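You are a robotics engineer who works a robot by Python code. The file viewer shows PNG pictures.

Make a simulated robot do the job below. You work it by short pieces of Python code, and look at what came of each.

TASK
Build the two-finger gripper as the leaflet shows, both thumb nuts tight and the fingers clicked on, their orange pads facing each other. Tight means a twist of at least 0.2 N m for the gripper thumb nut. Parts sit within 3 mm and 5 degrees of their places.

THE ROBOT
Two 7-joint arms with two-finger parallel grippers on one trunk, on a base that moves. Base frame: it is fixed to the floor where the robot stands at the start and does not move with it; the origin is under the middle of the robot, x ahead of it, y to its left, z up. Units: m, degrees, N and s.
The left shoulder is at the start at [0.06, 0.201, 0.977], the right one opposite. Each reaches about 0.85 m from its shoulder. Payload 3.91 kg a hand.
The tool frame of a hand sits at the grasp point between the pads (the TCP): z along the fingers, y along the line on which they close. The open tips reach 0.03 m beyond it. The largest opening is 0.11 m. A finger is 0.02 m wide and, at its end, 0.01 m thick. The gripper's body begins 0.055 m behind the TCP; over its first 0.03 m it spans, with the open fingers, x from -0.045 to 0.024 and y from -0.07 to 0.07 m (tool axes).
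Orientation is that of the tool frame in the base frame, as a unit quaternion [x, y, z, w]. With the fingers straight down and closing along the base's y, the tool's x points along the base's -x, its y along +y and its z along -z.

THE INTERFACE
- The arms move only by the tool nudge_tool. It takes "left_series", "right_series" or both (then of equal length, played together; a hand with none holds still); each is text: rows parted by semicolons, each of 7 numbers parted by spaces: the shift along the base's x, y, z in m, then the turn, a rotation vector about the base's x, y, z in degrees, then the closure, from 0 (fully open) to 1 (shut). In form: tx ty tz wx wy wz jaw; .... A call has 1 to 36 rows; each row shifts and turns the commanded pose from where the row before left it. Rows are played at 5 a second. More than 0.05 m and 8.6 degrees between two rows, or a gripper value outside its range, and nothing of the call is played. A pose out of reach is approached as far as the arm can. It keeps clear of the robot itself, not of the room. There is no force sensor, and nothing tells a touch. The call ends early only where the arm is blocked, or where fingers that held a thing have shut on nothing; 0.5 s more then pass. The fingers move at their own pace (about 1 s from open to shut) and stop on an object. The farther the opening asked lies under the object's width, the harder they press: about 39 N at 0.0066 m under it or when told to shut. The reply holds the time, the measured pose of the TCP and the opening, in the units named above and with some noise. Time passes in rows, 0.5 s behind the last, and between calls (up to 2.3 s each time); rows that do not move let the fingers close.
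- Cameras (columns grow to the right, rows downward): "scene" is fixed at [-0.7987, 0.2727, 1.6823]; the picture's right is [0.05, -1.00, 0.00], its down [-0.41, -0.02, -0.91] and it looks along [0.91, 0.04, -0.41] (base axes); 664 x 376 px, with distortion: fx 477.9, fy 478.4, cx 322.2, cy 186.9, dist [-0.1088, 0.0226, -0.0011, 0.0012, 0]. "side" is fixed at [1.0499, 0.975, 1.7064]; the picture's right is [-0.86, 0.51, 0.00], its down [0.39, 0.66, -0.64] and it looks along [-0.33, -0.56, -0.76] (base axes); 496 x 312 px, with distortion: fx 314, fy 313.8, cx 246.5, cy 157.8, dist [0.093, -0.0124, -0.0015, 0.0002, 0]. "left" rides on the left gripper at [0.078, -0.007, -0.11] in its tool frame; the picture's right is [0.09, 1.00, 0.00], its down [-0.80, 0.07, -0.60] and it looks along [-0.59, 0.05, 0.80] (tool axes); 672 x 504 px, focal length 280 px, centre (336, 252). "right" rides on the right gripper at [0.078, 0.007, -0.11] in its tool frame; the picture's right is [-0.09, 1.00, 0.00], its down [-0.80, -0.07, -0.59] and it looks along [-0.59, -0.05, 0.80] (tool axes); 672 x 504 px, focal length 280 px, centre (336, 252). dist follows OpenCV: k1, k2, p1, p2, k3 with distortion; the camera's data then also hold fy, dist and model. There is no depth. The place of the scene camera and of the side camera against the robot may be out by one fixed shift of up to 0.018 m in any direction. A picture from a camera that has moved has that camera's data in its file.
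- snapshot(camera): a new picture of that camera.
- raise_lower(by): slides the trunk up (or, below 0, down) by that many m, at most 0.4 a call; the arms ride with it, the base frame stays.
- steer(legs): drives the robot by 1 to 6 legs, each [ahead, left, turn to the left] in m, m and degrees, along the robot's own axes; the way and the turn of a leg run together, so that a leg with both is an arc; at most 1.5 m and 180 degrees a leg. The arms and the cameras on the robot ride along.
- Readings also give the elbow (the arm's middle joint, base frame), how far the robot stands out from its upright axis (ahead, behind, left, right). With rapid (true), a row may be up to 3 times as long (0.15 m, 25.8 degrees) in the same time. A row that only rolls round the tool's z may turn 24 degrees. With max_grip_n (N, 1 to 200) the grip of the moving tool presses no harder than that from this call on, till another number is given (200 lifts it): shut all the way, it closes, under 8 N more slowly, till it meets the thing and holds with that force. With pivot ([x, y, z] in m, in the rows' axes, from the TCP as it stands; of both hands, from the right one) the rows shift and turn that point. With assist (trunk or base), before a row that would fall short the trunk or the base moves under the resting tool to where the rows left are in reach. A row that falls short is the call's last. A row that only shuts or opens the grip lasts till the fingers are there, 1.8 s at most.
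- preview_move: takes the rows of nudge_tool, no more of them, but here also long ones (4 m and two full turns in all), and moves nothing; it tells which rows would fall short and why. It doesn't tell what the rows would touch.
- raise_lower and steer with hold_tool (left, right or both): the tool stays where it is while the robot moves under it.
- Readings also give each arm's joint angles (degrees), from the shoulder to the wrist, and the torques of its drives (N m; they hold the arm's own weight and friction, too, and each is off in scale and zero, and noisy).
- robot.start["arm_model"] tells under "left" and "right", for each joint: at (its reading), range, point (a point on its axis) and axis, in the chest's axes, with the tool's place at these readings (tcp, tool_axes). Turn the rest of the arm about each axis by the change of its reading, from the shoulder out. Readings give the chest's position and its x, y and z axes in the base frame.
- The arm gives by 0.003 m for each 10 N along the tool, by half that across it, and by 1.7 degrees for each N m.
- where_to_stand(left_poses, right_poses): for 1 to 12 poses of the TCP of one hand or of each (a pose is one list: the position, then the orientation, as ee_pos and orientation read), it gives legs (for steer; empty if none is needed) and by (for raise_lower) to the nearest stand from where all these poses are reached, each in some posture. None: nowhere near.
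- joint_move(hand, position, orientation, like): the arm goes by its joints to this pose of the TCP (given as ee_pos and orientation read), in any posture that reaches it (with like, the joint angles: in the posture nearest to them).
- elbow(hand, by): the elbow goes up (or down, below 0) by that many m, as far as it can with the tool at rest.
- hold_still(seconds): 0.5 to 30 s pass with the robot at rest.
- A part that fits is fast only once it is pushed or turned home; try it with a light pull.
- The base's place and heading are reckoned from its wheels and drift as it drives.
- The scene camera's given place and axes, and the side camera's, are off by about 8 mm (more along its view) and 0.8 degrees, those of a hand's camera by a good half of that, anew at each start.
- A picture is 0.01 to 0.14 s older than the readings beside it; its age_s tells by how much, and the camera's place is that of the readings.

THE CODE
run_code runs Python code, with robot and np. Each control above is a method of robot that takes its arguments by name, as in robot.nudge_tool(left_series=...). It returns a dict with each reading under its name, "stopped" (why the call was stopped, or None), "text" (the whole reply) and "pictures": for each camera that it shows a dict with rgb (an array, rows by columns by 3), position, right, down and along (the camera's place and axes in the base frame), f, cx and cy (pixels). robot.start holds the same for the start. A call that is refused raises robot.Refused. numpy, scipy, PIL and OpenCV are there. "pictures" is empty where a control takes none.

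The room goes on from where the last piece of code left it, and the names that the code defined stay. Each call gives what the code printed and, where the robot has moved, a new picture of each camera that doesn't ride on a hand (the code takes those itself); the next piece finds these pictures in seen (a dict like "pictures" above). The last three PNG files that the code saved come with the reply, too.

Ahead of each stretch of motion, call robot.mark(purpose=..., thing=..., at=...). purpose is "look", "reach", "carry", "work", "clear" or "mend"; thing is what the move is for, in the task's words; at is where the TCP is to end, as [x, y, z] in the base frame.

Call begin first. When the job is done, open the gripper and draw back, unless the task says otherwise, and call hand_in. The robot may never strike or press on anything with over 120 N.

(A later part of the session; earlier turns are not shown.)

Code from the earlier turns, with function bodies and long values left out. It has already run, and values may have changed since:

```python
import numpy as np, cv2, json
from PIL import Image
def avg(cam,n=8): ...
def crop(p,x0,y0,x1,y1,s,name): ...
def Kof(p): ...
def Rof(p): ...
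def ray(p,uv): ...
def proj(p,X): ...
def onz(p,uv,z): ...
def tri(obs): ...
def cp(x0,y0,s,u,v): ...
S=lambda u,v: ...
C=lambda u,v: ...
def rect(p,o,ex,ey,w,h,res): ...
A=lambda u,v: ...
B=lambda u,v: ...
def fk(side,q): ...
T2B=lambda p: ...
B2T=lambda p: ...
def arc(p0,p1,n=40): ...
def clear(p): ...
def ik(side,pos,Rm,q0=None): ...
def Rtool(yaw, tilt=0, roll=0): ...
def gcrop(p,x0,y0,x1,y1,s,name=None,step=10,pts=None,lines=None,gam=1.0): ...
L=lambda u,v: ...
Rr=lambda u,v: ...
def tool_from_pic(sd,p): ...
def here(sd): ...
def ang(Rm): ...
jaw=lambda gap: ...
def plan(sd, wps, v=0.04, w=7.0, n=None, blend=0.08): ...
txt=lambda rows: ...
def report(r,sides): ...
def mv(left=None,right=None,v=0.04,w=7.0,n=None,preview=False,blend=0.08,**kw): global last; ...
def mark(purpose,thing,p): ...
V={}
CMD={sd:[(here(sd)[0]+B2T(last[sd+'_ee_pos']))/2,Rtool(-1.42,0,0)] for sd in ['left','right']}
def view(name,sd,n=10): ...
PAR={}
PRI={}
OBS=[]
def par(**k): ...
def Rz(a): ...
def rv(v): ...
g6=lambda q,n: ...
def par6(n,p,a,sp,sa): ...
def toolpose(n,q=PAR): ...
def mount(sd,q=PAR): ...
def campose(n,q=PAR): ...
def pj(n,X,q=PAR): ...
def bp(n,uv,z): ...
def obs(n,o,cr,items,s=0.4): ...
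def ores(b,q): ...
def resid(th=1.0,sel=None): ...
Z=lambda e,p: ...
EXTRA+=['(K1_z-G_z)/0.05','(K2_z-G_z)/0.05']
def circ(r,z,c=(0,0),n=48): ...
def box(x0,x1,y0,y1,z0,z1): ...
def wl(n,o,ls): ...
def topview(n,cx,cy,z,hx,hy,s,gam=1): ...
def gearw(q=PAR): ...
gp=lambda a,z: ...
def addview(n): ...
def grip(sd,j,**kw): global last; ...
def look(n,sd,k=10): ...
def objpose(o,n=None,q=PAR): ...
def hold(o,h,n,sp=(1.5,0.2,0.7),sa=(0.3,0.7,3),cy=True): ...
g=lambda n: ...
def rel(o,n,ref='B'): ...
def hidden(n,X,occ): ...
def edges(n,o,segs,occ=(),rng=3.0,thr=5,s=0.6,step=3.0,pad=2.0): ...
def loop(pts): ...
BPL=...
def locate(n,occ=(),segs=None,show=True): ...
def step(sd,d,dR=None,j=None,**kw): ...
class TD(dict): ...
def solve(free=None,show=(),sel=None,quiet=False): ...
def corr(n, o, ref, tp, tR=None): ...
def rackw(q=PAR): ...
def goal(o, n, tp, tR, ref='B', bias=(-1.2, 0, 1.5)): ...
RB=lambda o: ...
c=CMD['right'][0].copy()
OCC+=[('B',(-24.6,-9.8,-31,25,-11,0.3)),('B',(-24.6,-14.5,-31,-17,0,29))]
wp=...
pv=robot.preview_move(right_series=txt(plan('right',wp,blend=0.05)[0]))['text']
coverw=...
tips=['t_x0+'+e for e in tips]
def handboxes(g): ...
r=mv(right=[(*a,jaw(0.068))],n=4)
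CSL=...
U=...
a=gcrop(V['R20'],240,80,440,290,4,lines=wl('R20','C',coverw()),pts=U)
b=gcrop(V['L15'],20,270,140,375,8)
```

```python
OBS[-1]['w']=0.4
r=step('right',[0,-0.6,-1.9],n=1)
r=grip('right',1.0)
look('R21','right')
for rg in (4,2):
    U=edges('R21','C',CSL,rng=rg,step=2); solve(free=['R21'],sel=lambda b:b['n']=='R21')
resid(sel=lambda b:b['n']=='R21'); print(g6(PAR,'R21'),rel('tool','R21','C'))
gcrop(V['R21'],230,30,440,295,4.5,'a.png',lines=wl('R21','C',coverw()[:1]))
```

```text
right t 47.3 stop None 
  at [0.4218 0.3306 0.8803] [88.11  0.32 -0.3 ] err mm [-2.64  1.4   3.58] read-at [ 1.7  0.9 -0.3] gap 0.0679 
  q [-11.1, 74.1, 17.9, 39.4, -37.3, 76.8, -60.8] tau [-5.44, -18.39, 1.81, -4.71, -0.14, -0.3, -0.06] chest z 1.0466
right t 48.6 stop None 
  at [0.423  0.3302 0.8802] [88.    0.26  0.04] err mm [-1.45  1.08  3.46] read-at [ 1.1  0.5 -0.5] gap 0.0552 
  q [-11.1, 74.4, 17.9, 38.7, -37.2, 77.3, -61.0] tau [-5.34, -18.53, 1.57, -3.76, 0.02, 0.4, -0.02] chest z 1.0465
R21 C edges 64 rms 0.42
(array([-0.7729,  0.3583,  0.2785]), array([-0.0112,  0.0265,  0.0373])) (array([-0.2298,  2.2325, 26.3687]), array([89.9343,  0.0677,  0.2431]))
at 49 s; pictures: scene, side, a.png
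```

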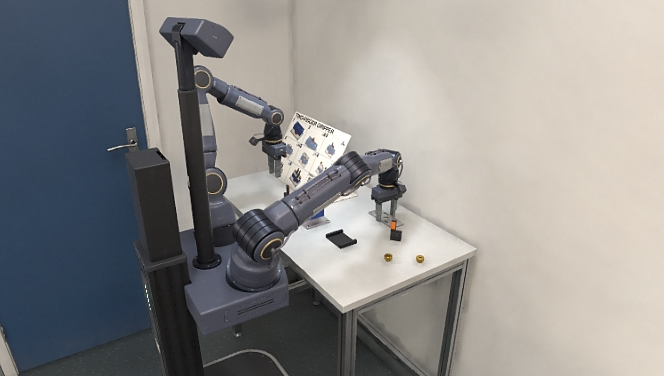

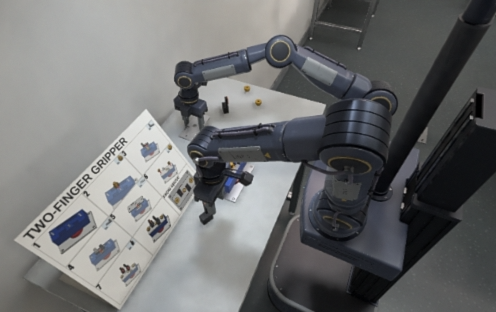

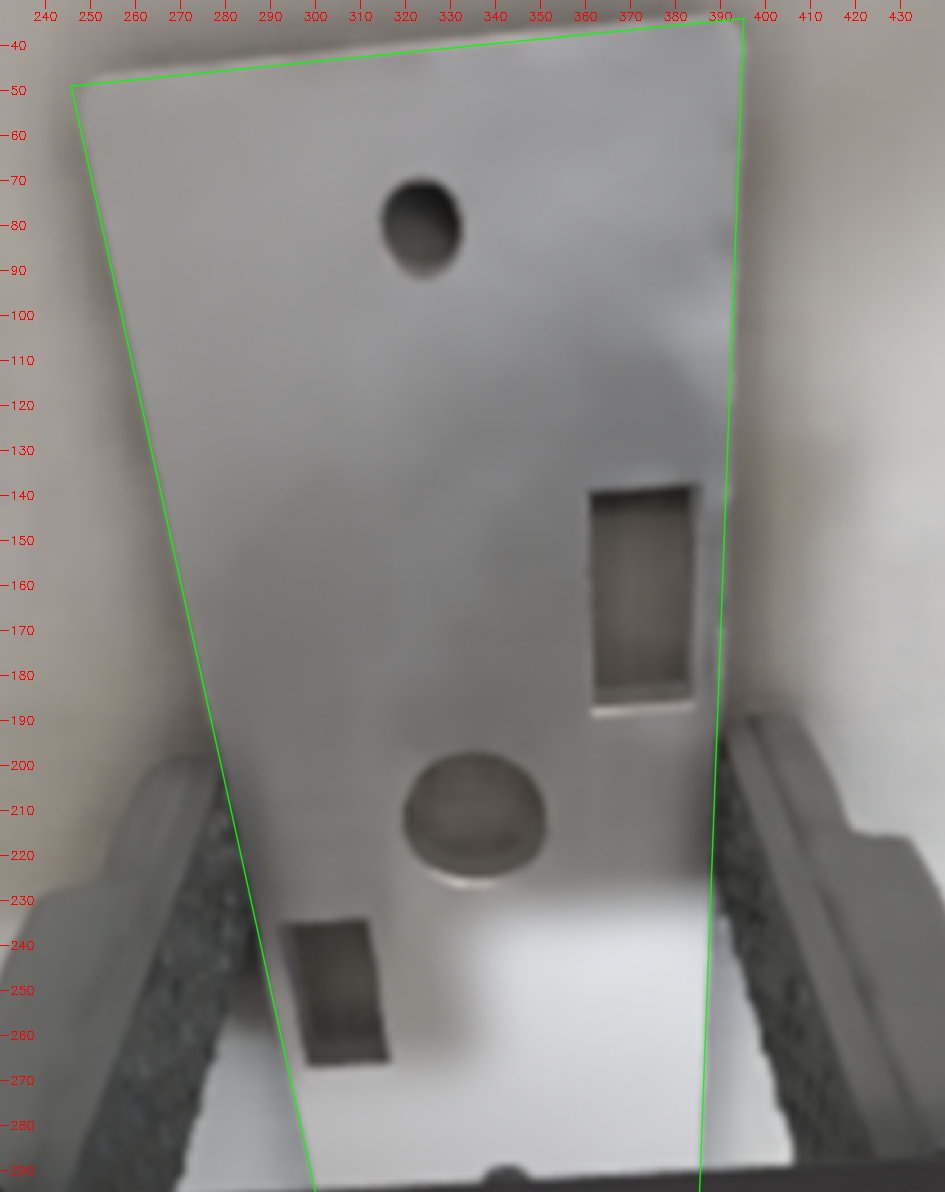

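```python
OBS.pop()
par(t_y0=(0.7,0.7),t_x0=(0,0.5))
for b in OBS:
    if b['o'] in('tool',) and 'ex' in b:
        b['ex']=[e.replace(',-g,',',-g-t_y0,').replace(',g,',',g+t_y0,') for e in b['ex']]; b['code']=compile('['+','.join('('+e+')' for e in b['ex'])+']','e','eval')
OBS[:]=[b for b in OBS if b['o']!='otool']
tips=[e.replace(',-g,',',-g-t_y0,').replace(',g,',',g+t_y0,') for e in tips]
for n in V: PRI[n+'_g']=(PRI[n+'_g'][0],0.15)
EXTRA.append(f"({V['R20']['p0'][2]:.3f}+R20_z-30.3-G_z)/0.3"); PRI['t_fz']=(30,1.0)
solve(show=['left','right','t','B','C','c','G','R20'])
for rg in (3,2):
    U=edges('R21','C',CSL,rng=rg,step=2); solve(free=['R21'],sel=lambda b:b['n']=='R21')
OBS.pop()
hold('C','Ch','R21',sp=(0.7,0.2,0.5),sa=(0.3,1.0,0.3))
gl=goal('Ch','R21',[0,0,42],Rz(0),bias=(-1.3,1.2,1.5)); print(gl[0],ang(gl[1]))
c=CMD['right'][0].copy()
mark('carry','cover plate',gl[0])
r=mv(right=[(c+[-0.004,0,0.04],None,None),([0.30,0.40,1.005],None,None),([*gl[0][:2],1.012],gl[1],None),(gl[0],None,None)],v=0.025,blend=0.05)
look('R22','right');look('L16','left');V['R22']['other']='L16';V['L16']['other']='R22'
CB=[('Ch',(-28,28,-72,72,-6.5,0))]
U2=locate('L16',CB)
gcrop(V['R22'],230,30,440,295,4.5,'a.png',lines=wl('R22','Ch',coverw()))
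gcrop(V['L16'],0,150,240,300,6,'b.png',20,lines=wl('L16','Ch',coverw()),pts=U2)
print(rel('Ch','R22'))
```

```text
chi2 852.1 n 3370
left_x=4.15(0.31) left_y=-4.57(0.16) left_z=-0.81(0.33) left_a=0.23(0.04) left_b=0.01(0.06) left_c=0.26(0.04)
right_x=-5.57(0.30) right_y=-0.87(0.11) right_z=6.54(0.32) right_a=0.23(0.04) right_b=-0.23(0.06) right_c=-0.52(0.04)
t_fx=9.56(0.07) t_fz=30.76(0.53) t_sx=23.88(0.52) t_sz=-62.69(0.50) t_1=25.12(0.24) t_2=45.76(0.42) t_x0=0.32(0.31) t_y0=0.73(0.14)
B_x=188.02(0.25) B_y=499.23(0.12) B_z=918.40(0.31) B_a=-0.04(0.04) B_b=0.02(0.04) B_c=-0.64(0.04)
C_x=422.70(0.28) C_y=328.58(0.24) C_z=854.70(0.41) C_a=0.00(0.05) C_b=-0.00(0.05) C_c=-1.92(0.11)
c_L=71.13(0.25) c_W=27.66(0.25) c_s0=12.54(0.11) c_s1=35.37(0.13) c_t0=13.82(0.10) c_t1=24.89(0.11) c_T=5.99(0.36)
G_x=481.80(0.40) G_y=191.68(0.31) G_z=848.71(0.34) G_c=-9.33(0.38)
R20_x=0.54(0.29) R20_y=0.27(0.32) R20_z=-0.70(0.33) R20_a=0.01(0.07) R20_b=-0.01(0.07) R20_c=-0.00(0.07) R20_g=34.05(0.15)
in hand [ -2.388   -0.195  -25.2707] [-0.0706  0.2465  0.    ] -89.93941807097025
[0.1894 0.5003 0.9842] [89.2961  0.2109  0.0237]
right t 52.4 stop None 
  at [0.188  0.5007 0.9849] [89.06  0.1   0.04] err mm [-1.38  0.37  0.75] read-at [ 0.6 -0.3 -0.2] gap 0.0552 
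  q [-32.9, 53.1, 23.1, 77.9, -32.9, 71.5, -24.6] tau [-3.89, -16.38, 3.06, -5.52, -0.05, 0.04, 0.0] chest z 1.0476
chi2 52.6 n 112
L16_x=-0.00(0.23) L16_y=-0.43(0.17) L16_z=-0.16(0.30) L16_a=0.14(0.05) L16_b=-0.07(0.06) L16_c=-0.04(0.05) L16_g=19.65(0.50)
L16 B edges 112 rms 0.44
(array([ 0.2057, -1.0336, 41.1372]), array([-0.1931, -0.0017, -0.1616]))
at 52 s; pictures: scene, side, a.png, b.png
```

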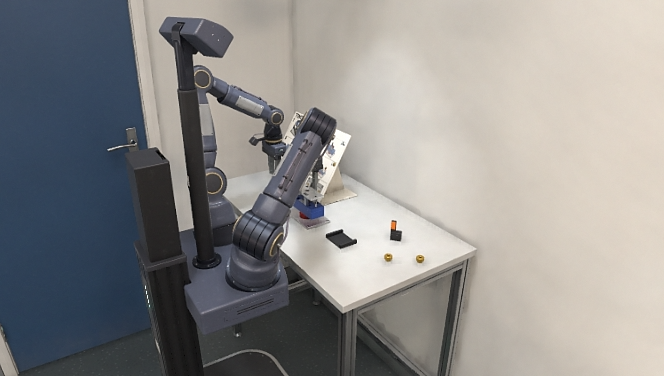

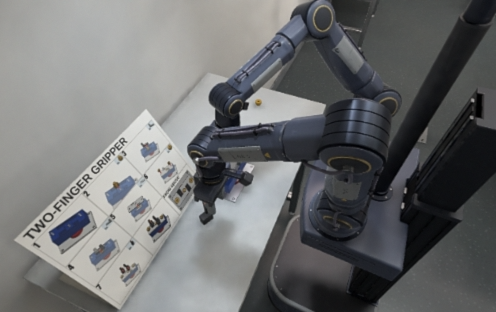

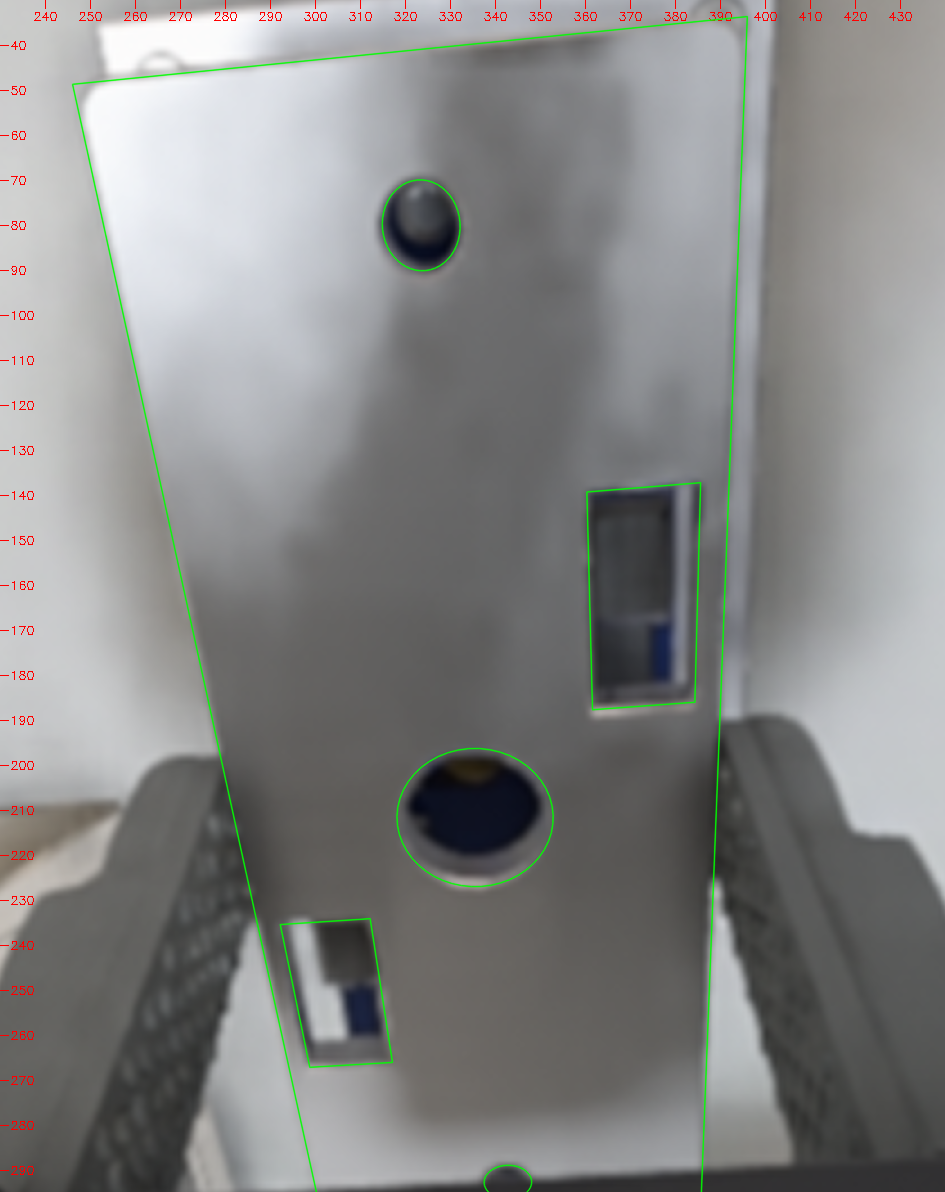

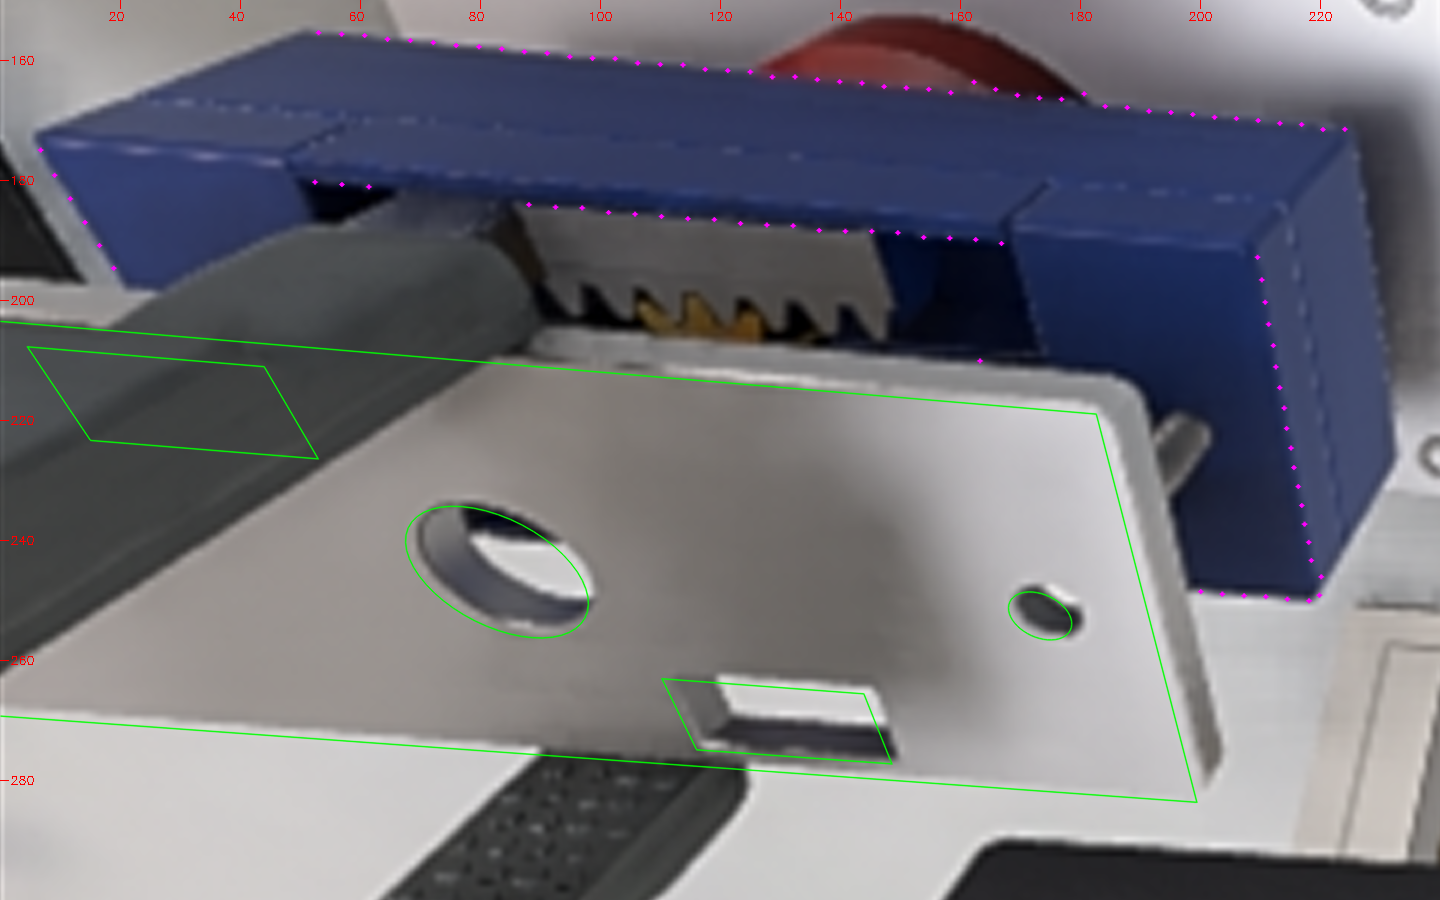

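```python
OBS[-1]['w']=0.6
obs('R22','Ch',(230,30,4.5),[('0,-b_s,0',421,227),('0,0,0',475,819),('-c_t0,-c_s1,0',587,491),('-c_t1,-c_s1,0',702,482),('-c_t1,-c_s0,0',695,707),('-c_t0,-c_s0,0',591,715),('c_t0,c_s0,0',371,917),('c_t1,c_s0,0',281,923),('c_t1,c_s1,0',306,1068),('c_t0,c_s1,0',393,1063)],0.5)
obs('L16','Ch',(0,150,6),[('0,b_s,0',1049,611),('0,0,0',503,567),('c_t0,c_s0,0',667,673),('c_t0,c_s1,0',873,687),('c_t1,c_s1,0',899,760),('c_t1,c_s0,0',700,747)],0.5)
BP2=[('-b_qW,-b_qL,b_qz','b_qW,-b_qL,b_qz'),('-b_qW,-b_qL,b_qz','-b_qW,10,b_qz'),('b_qW,-b_qL,b_qz','b_qW,-60,b_qz')]
U=locate('R22',CB,segs=BP2);OBS[-1]['w']=0.6
solve(free=['Ch','R22','L16'],show=['Ch','R22','L16'],sel=lambda b:b['n'] in('R22','L16'))
print(rel('Ch','R22'))
bw=[circ(3,PAR['b_sH'],(0,-PAR['b_s']))]+[circ(4.2,PAR['b_kz'],(s*PAR['b_kW'],-PAR['b_kL'])) for s in (1,-1)]+box(-24.5,-14.5,-31,-17,0,27.6)[1:2]
gcrop(V['R22'],240,10,410,190,6.5,'a.png',lines=wl('R22','B',bw),pts=U)
```

```text
chi2 21.5 n 82
R22_x=-0.35(0.19) R22_y=0.42(0.16) R22_z=0.24(0.45) R22_a=0.02(0.07) R22_b=0.01(0.07) R22_c=-0.05(0.06) R22_g=27.60(0.50)
R22 Ch -c_t1,-c_s0,0 [-0.1 -1.2]
R22 Ch -c_t0,-c_s0,0 [ 0.2 -1.3]
R22 B edges 62 rms 0.19
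chi2 42.9 n 206
Ch_x=-2.25(0.12) Ch_y=0.01(0.08) Ch_z=-25.35(0.25) Ch_a=0.02(0.27) Ch_b=0.48(0.36) Ch_c=-90.02(0.12)
R22_x=-0.41(0.17) R22_y=0.50(0.16) R22_z=-0.23(0.30) R22_a=-0.02(0.06) R22_b=0.02(0.06) R22_c=-0.03(0.06) R22_g=27.60(0.50)
L16_x=0.00(0.25) L16_y=-0.39(0.23) L16_z=-0.22(0.34) L16_a=0.10(0.06) L16_b=-0.03(0.07) L16_c=-0.03(0.06) L16_g=19.65(0.50)
(array([-0.2305, -0.4053, 40.8289]), array([-0.2999,  0.0411, -0.4105]))
at 52 s; pictures: a.png
```

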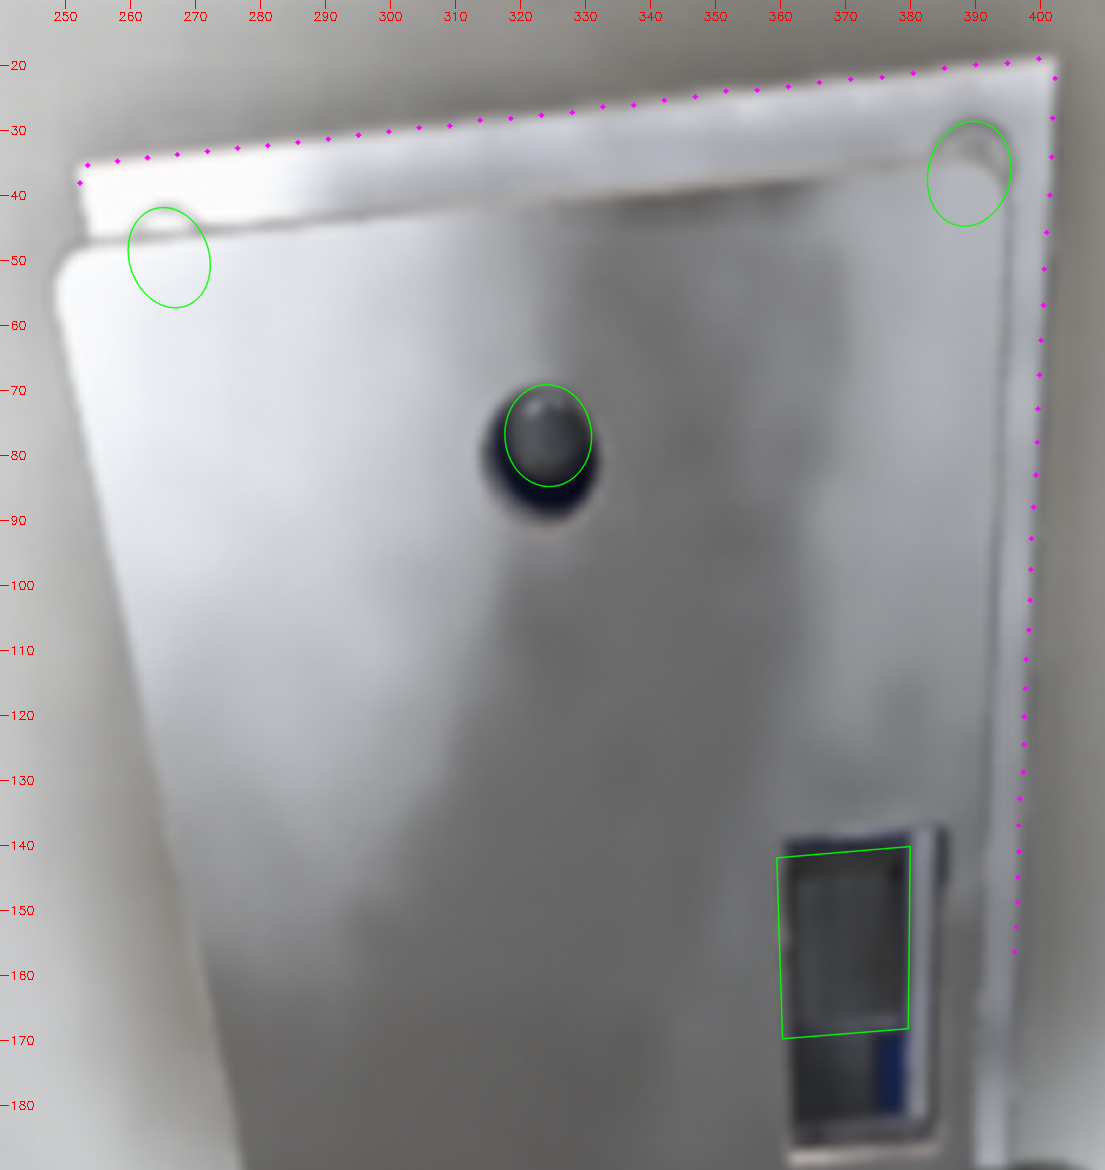

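```python
a=corr('R22','Ch','B',[0,0,37],rv([-0.15,0,0]))
mark('carry','cover plate',a[0]-[0,0,0.031])
r=mv(right=[(*a,None),(a[0]-[0,0,0.0072],None,None)],n=5,blend=0)
def chk(nr,nl):
    look(nr,'right');look(nl,'left');V[nr]['other']=nl;V[nl]['other']=nr
    U=locate(nr,CB,segs=BP2,show=False);U2=locate(nl,CB,show=False); print(rel('Ch',nr))
    a=gcrop(V[nr],240,20,410,280,3.6,lines=wl(nr,'B',bw[:1])+wl(nr,'Ch',coverw()[:1])); b=gcrop(V[nl],40,140,240,296,6,step=20,lines=wl(nl,'Ch',coverw()))
    Image.fromarray(np.hstack([a,b])).save('a.png')
chk('R23','L17')
```

```text
right t 53.7 stop None 
  at [0.1871 0.5026 0.9746] [89.57  0.48 -0.12] err mm [-2.5   1.99  1.4 ] read-at [ 0.8 -0.5 -0.4] gap 0.0552 
  q [-32.6, 53.6, 22.9, 79.0, -33.5, 69.6, -24.6] tau [-3.69, -17.0, 3.19, -5.45, -0.04, -0.02, 0.0] chest z 1.0476
R23 B edges 63 rms 0.19
L17 B edges 101 rms 0.41
(array([-0.0021, -0.0132, 30.8661]), array([ 0.1862, -0.1542, -0.0294]))
at 54 s; pictures: scene, side, a.png
```

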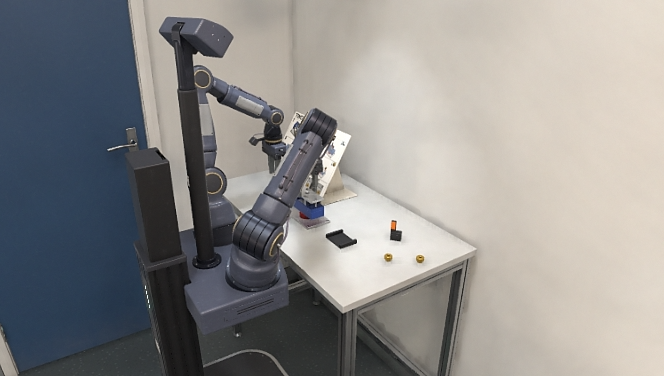

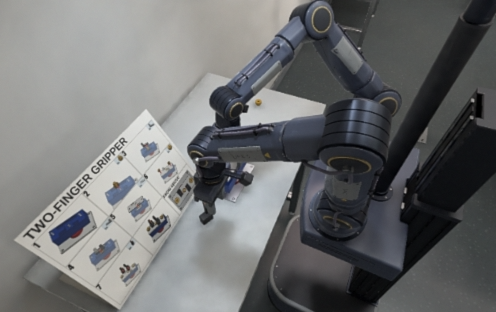

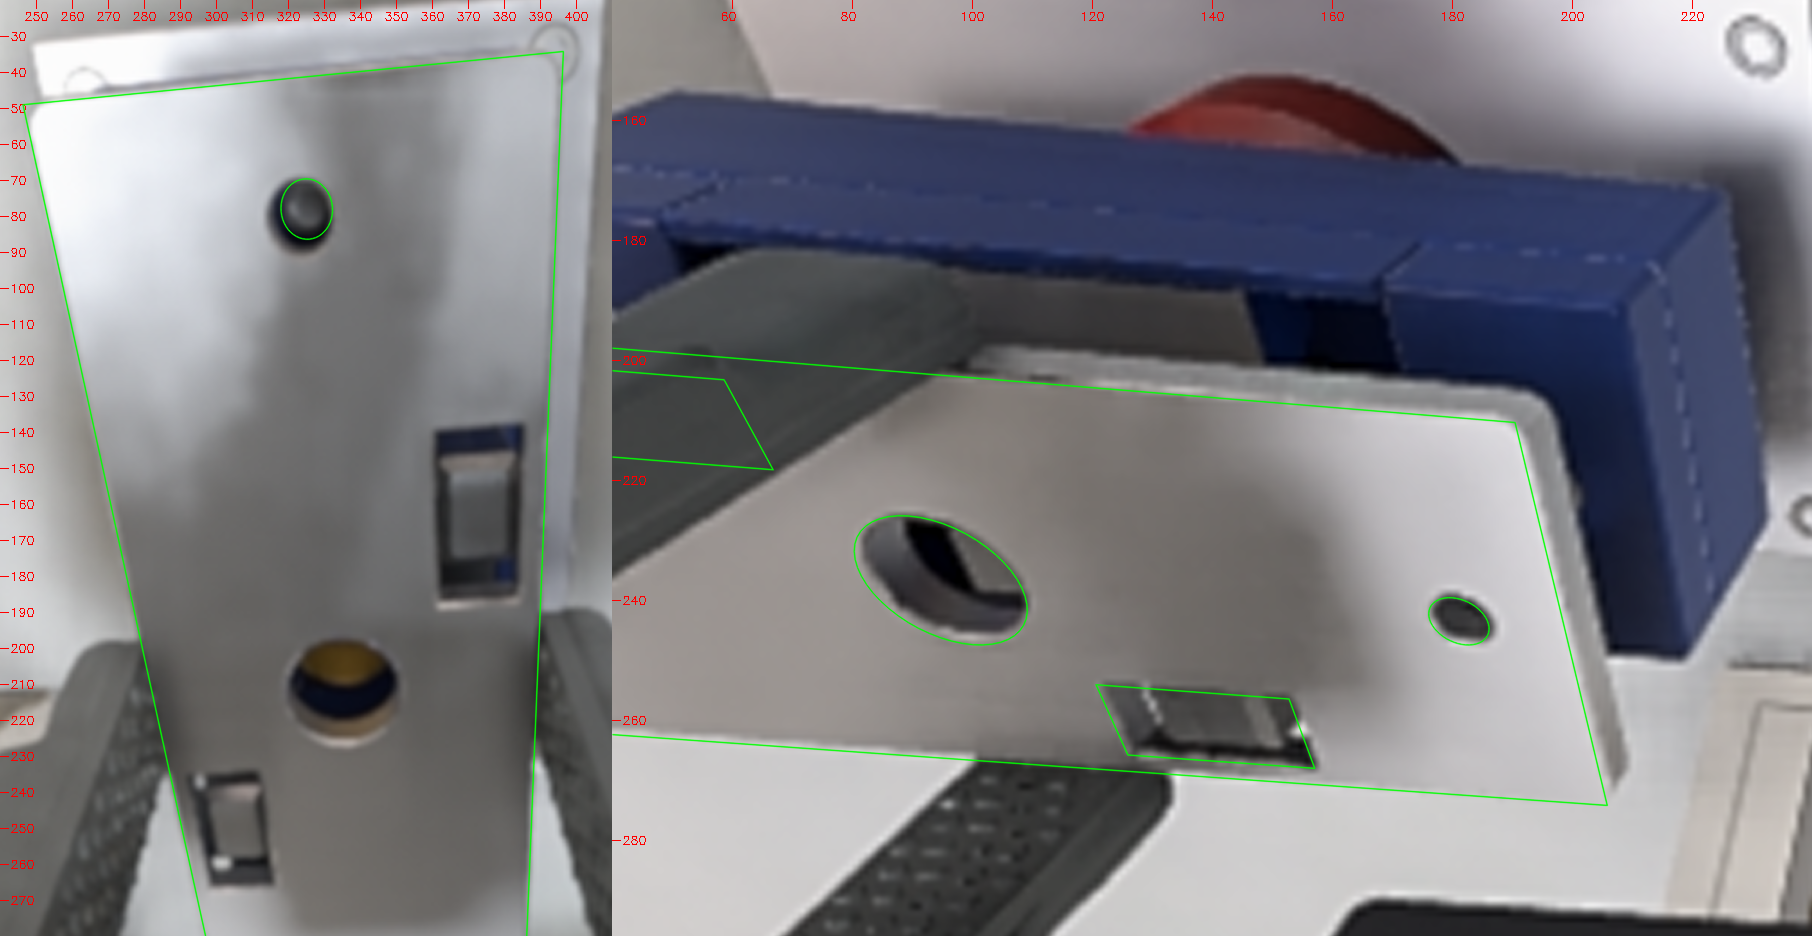

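```python
c=CMD['right'][0].copy(); Rn_=rv([0,0,-0.15])@CMD['right'][1]
r=mv(right=[(c-[0,0,0.002],Rn_,None),(c-[0,0,0.008],None,None)],n=4,blend=0)
chk('R24','L18')
```

```text
right t 54.7 stop None 
  at [0.1871 0.5012 0.967 ] [89.51  0.27 -0.1 ] err mm [-2.44  0.6   1.82] read-at [ 1.5  0.4 -0.5] gap 0.0552 
  q [-32.5, 54.2, 22.5, 79.4, -33.7, 68.7, -24.4] tau [-3.6, -16.02, 3.0, -5.87, -0.22, -0.37, -0.1] chest z 1.0476
R24 B edges 63 rms 0.22
L18 B edges 95 rms 0.45
(array([ 0.3678, -0.0455, 23.3166]), array([ 0.0763, -0.0737, -0.1325]))
at 55 s; pictures: scene, side, a.png
```

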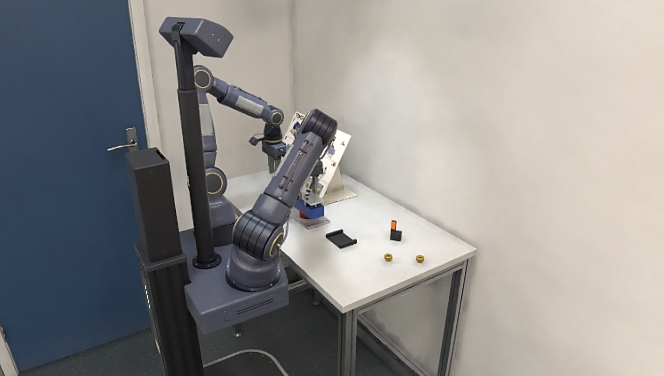

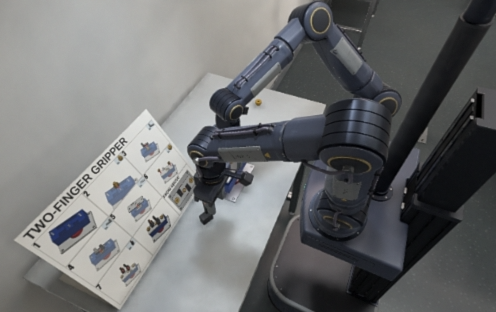

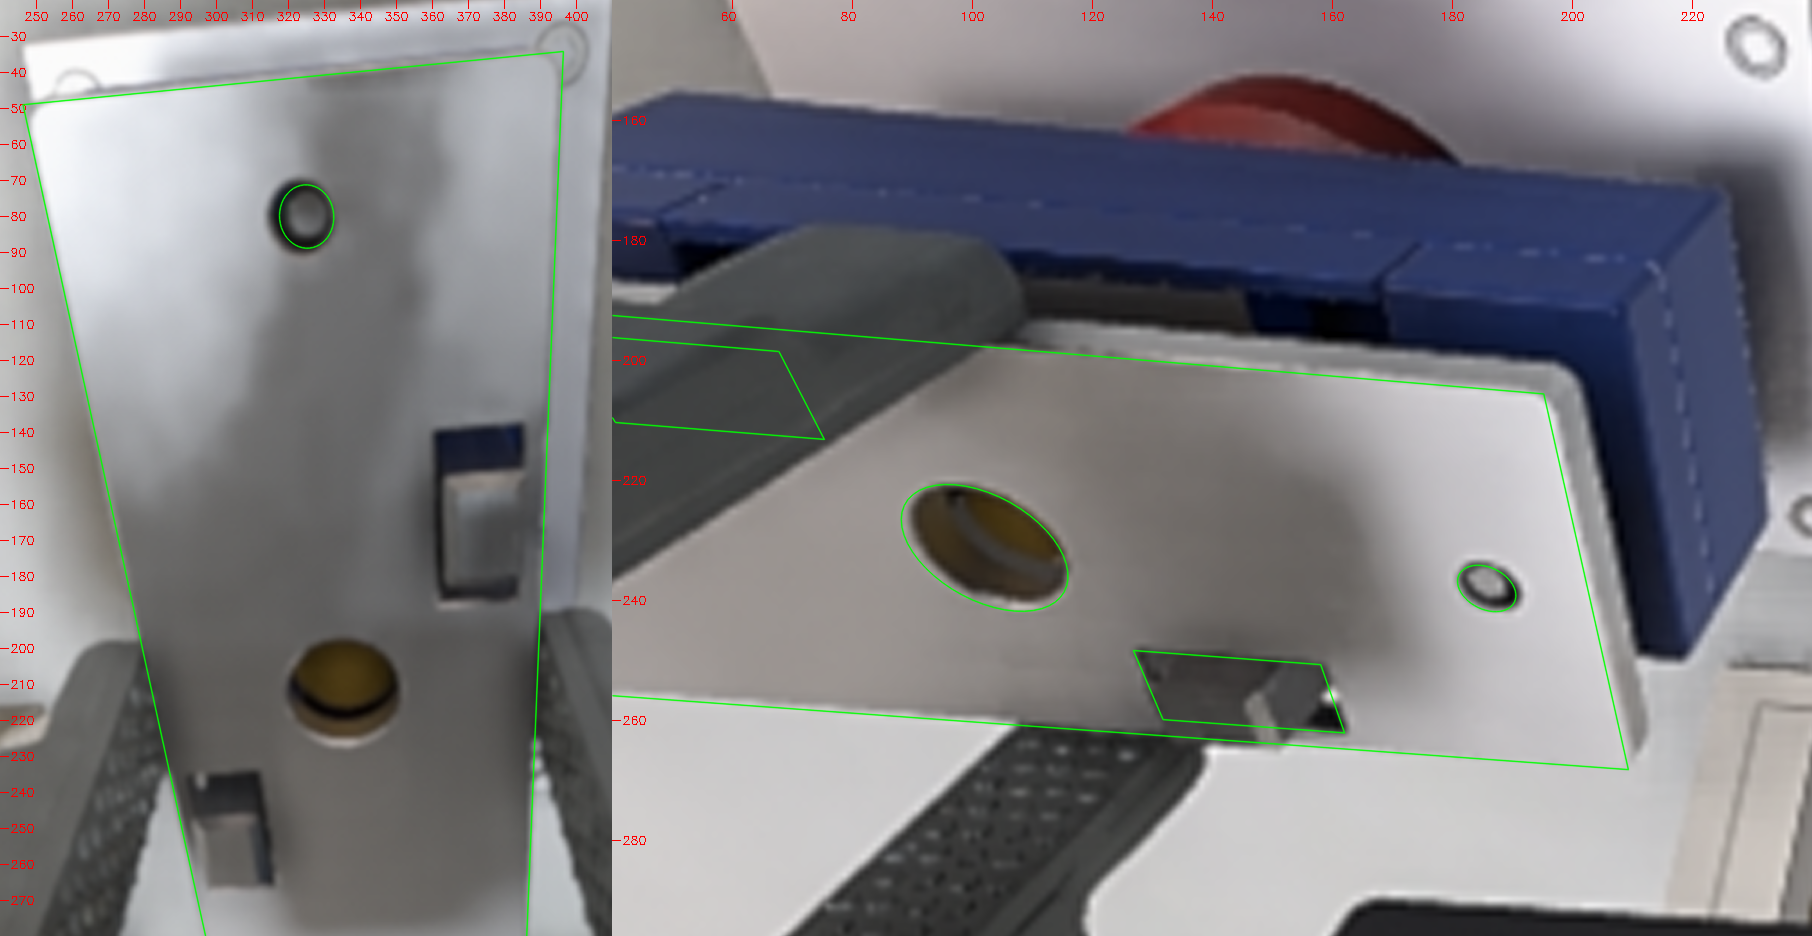

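```python
mark('work','cover plate',CMD['right'][0]-[0,0,0.0175])
r=step('right',[-0.3,0,-20.3],n=7)
chk('R25','L19')
gcrop(V['R1'],255,170,405,285,8,'b.png')
```

```text
right t 56.2 stop None 
  at [0.188  0.5023 0.9513] [89.59  0.4  -0.03] err mm [-1.3   1.69  6.39] read-at [ 0.1  0.2 -0.8] gap 0.0552 
  q [-32.3, 55.6, 21.9, 80.3, -34.4, 66.6, -24.0] tau [-3.71, -11.0, 2.62, -3.33, 0.26, -0.61, -0.09] chest z 1.0479
R25 B edges 67 rms 0.21
L19 B edges 59 rms 0.44
(array([0.1817, 0.2525, 7.4825]), array([ 0.1286,  0.0296, -0.0709]))
at 56 s; pictures: scene, side, a.png, b.png
```

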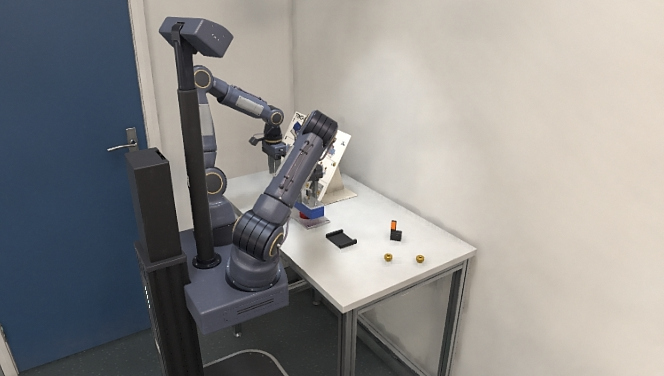

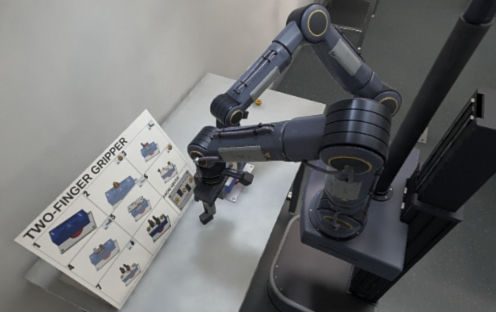

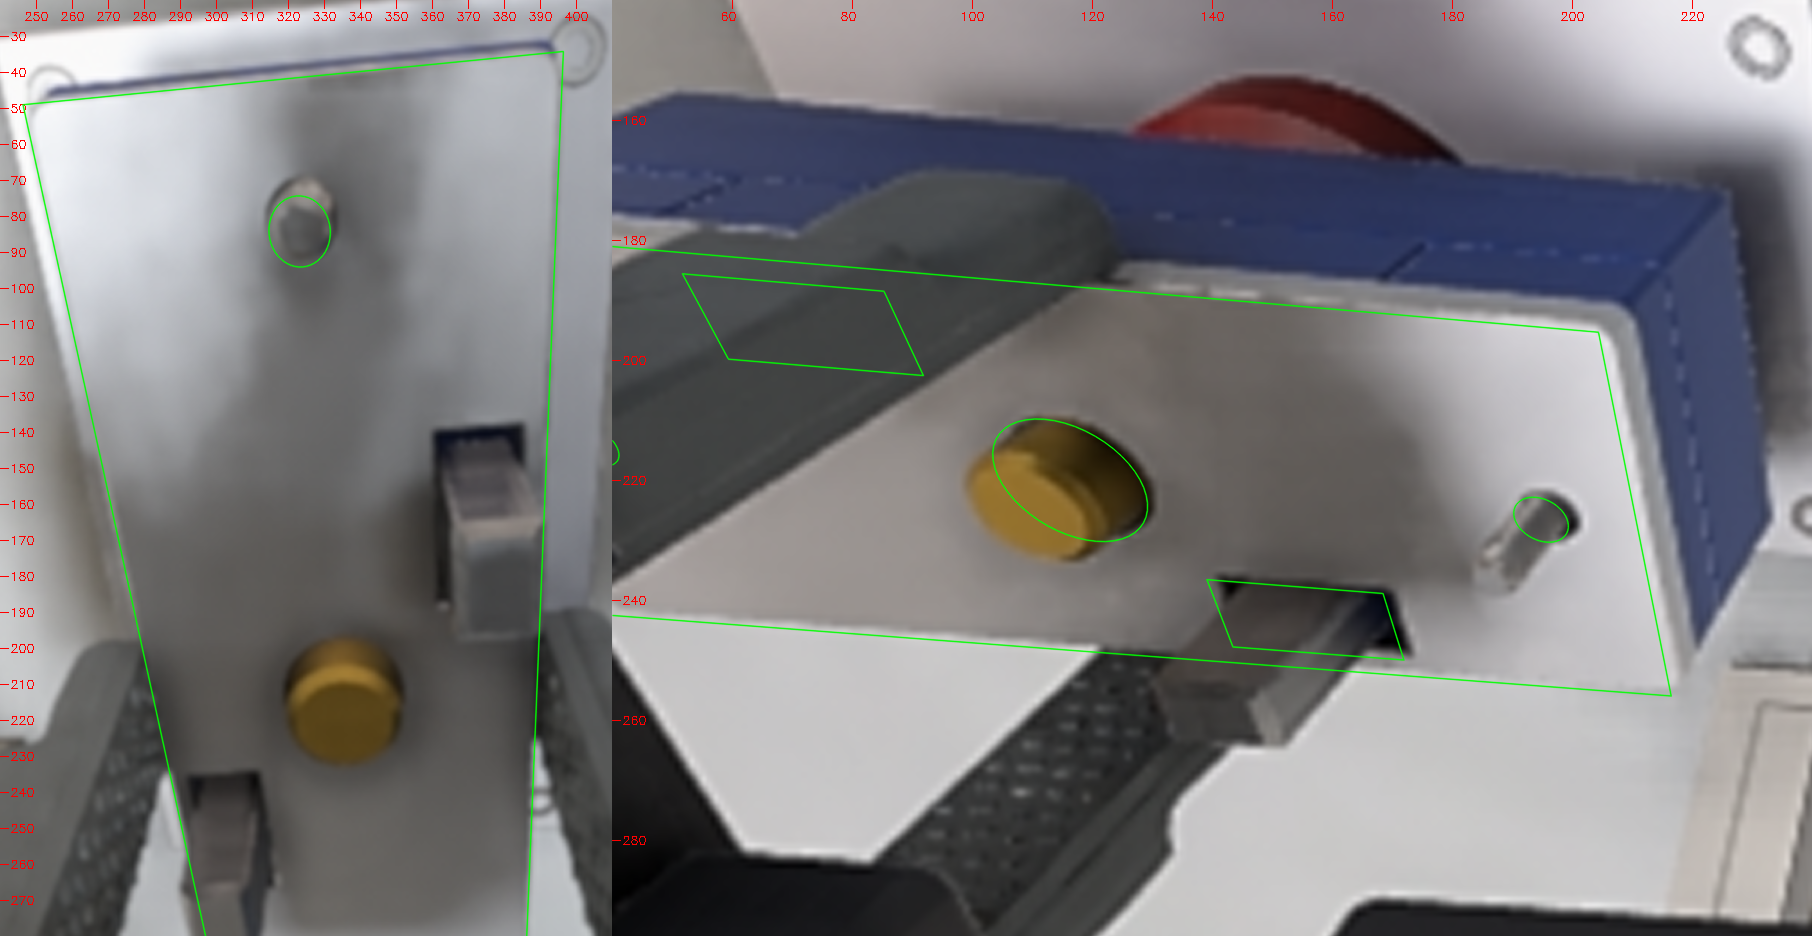

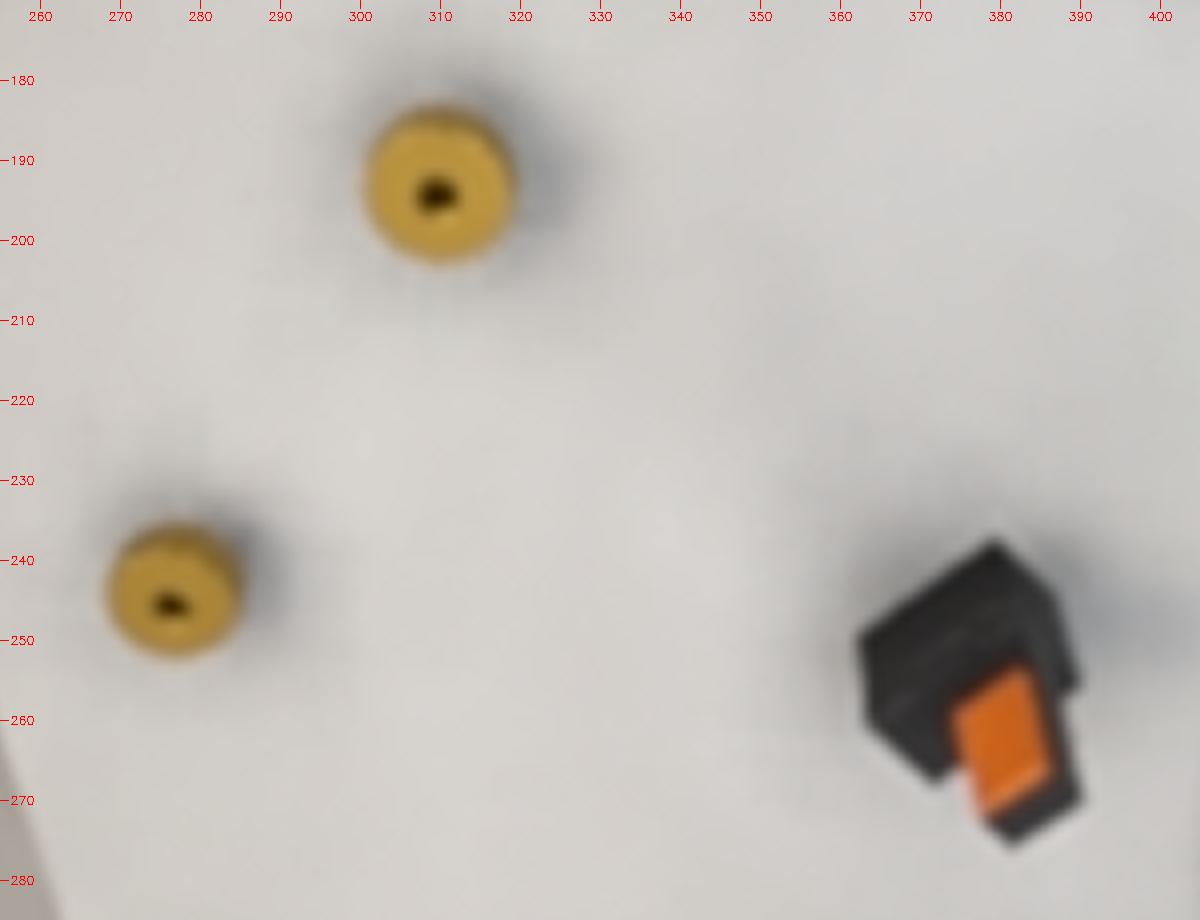

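```python
nB=bp('R1',(309.6,194.4),865);nA=bp('R1',(276.4,245.8),865);print(nB,nA,bp('L1',(10,101.5),865))
c=CMD['right'][0].copy()
mark('clear','cover plate',c+[0,0,0.05])
r=mv(right=[(c+[0,0,0.004],None,jaw(0.07))],n=2)
assert r['right_finger_gap']>0.062
wp=[(c+[0,0,0.06],None,None),([nB[0]/1000,nB[1]/1000+0.02,0.995],Rtool(90,0),jaw(0.045)),([nB[0]/1000+0.001,nB[1]/1000,0.925],Rtool(90,0),None)]
mark('reach','thumb nut',[nB[0]/1000,nB[1]/1000,0.885])
r=mv(right=wp,blend=0.05)
look('R26','right');look('L20','left')
OCC+=[('B',(-28,28,-71,71,0.2,6))]
BSIDE=[('-b_W,-b_L,-b_H','-b_W,b_L,-b_H'),('-b_W,b_L,-b_H','b_W,b_L,-b_H'),('-b_W,-b_L,-b_H','-b_W,-b_L,0'),('b_W,b_L,-b_H','b_W,b_L,0')]+BPL[:2]
U=locate('L20',segs=BSIDE)
gcrop(V['L20'],0,140,240,280,6,'b.png',20,lines=wl('L20','B',[l+[0,0,6] for l in coverw()]),gam=0.8)
gcrop(V['R26'],285,150,385,230,9,'a.png')
```

```text
[248.556  109.6684 865.    ] [327.1081  45.7326 865.    ] [249.0428 108.7745 865.    ]
right t 57.2 stop None 
  at [0.1889 0.5025 0.9499] [89.48  0.31  0.01] err mm [-0.37  1.87  1.06] read-at [ 0.2 -0.2 -0.7] gap 0.0702 
  q [-32.2, 55.6, 21.9, 80.2, -34.3, 66.6, -24.0] tau [-3.95, -16.66, 3.2, -4.81, 0.0, -0.02, 0.01] chest z 1.0476
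right t 61.2 stop None 
  at [0.2472 0.1103 0.9269] [89.73  0.15  0.02] err mm [-2.39  0.64  1.91] read-at [ 0.3  0.6 -0.9] gap 0.046 
  q [14.1, 31.6, 16.0, 97.6, -34.5, 56.7, -71.1] tau [-4.09, -14.02, 2.91, -4.69, 0.01, 0.09, 0.02] chest z 1.0472
chi2 38.0 n 100
L20_x=0.02(0.24) L20_y=-0.79(0.18) L20_z=0.21(0.34) L20_a=0.00(0.06) L20_b=-0.00(0.07) L20_c=-0.05(0.05) L20_g=19.65(0.50)
L20 B edges 100 rms 0.42
at 61 s; pictures: scene, side, b.png, a.png
```

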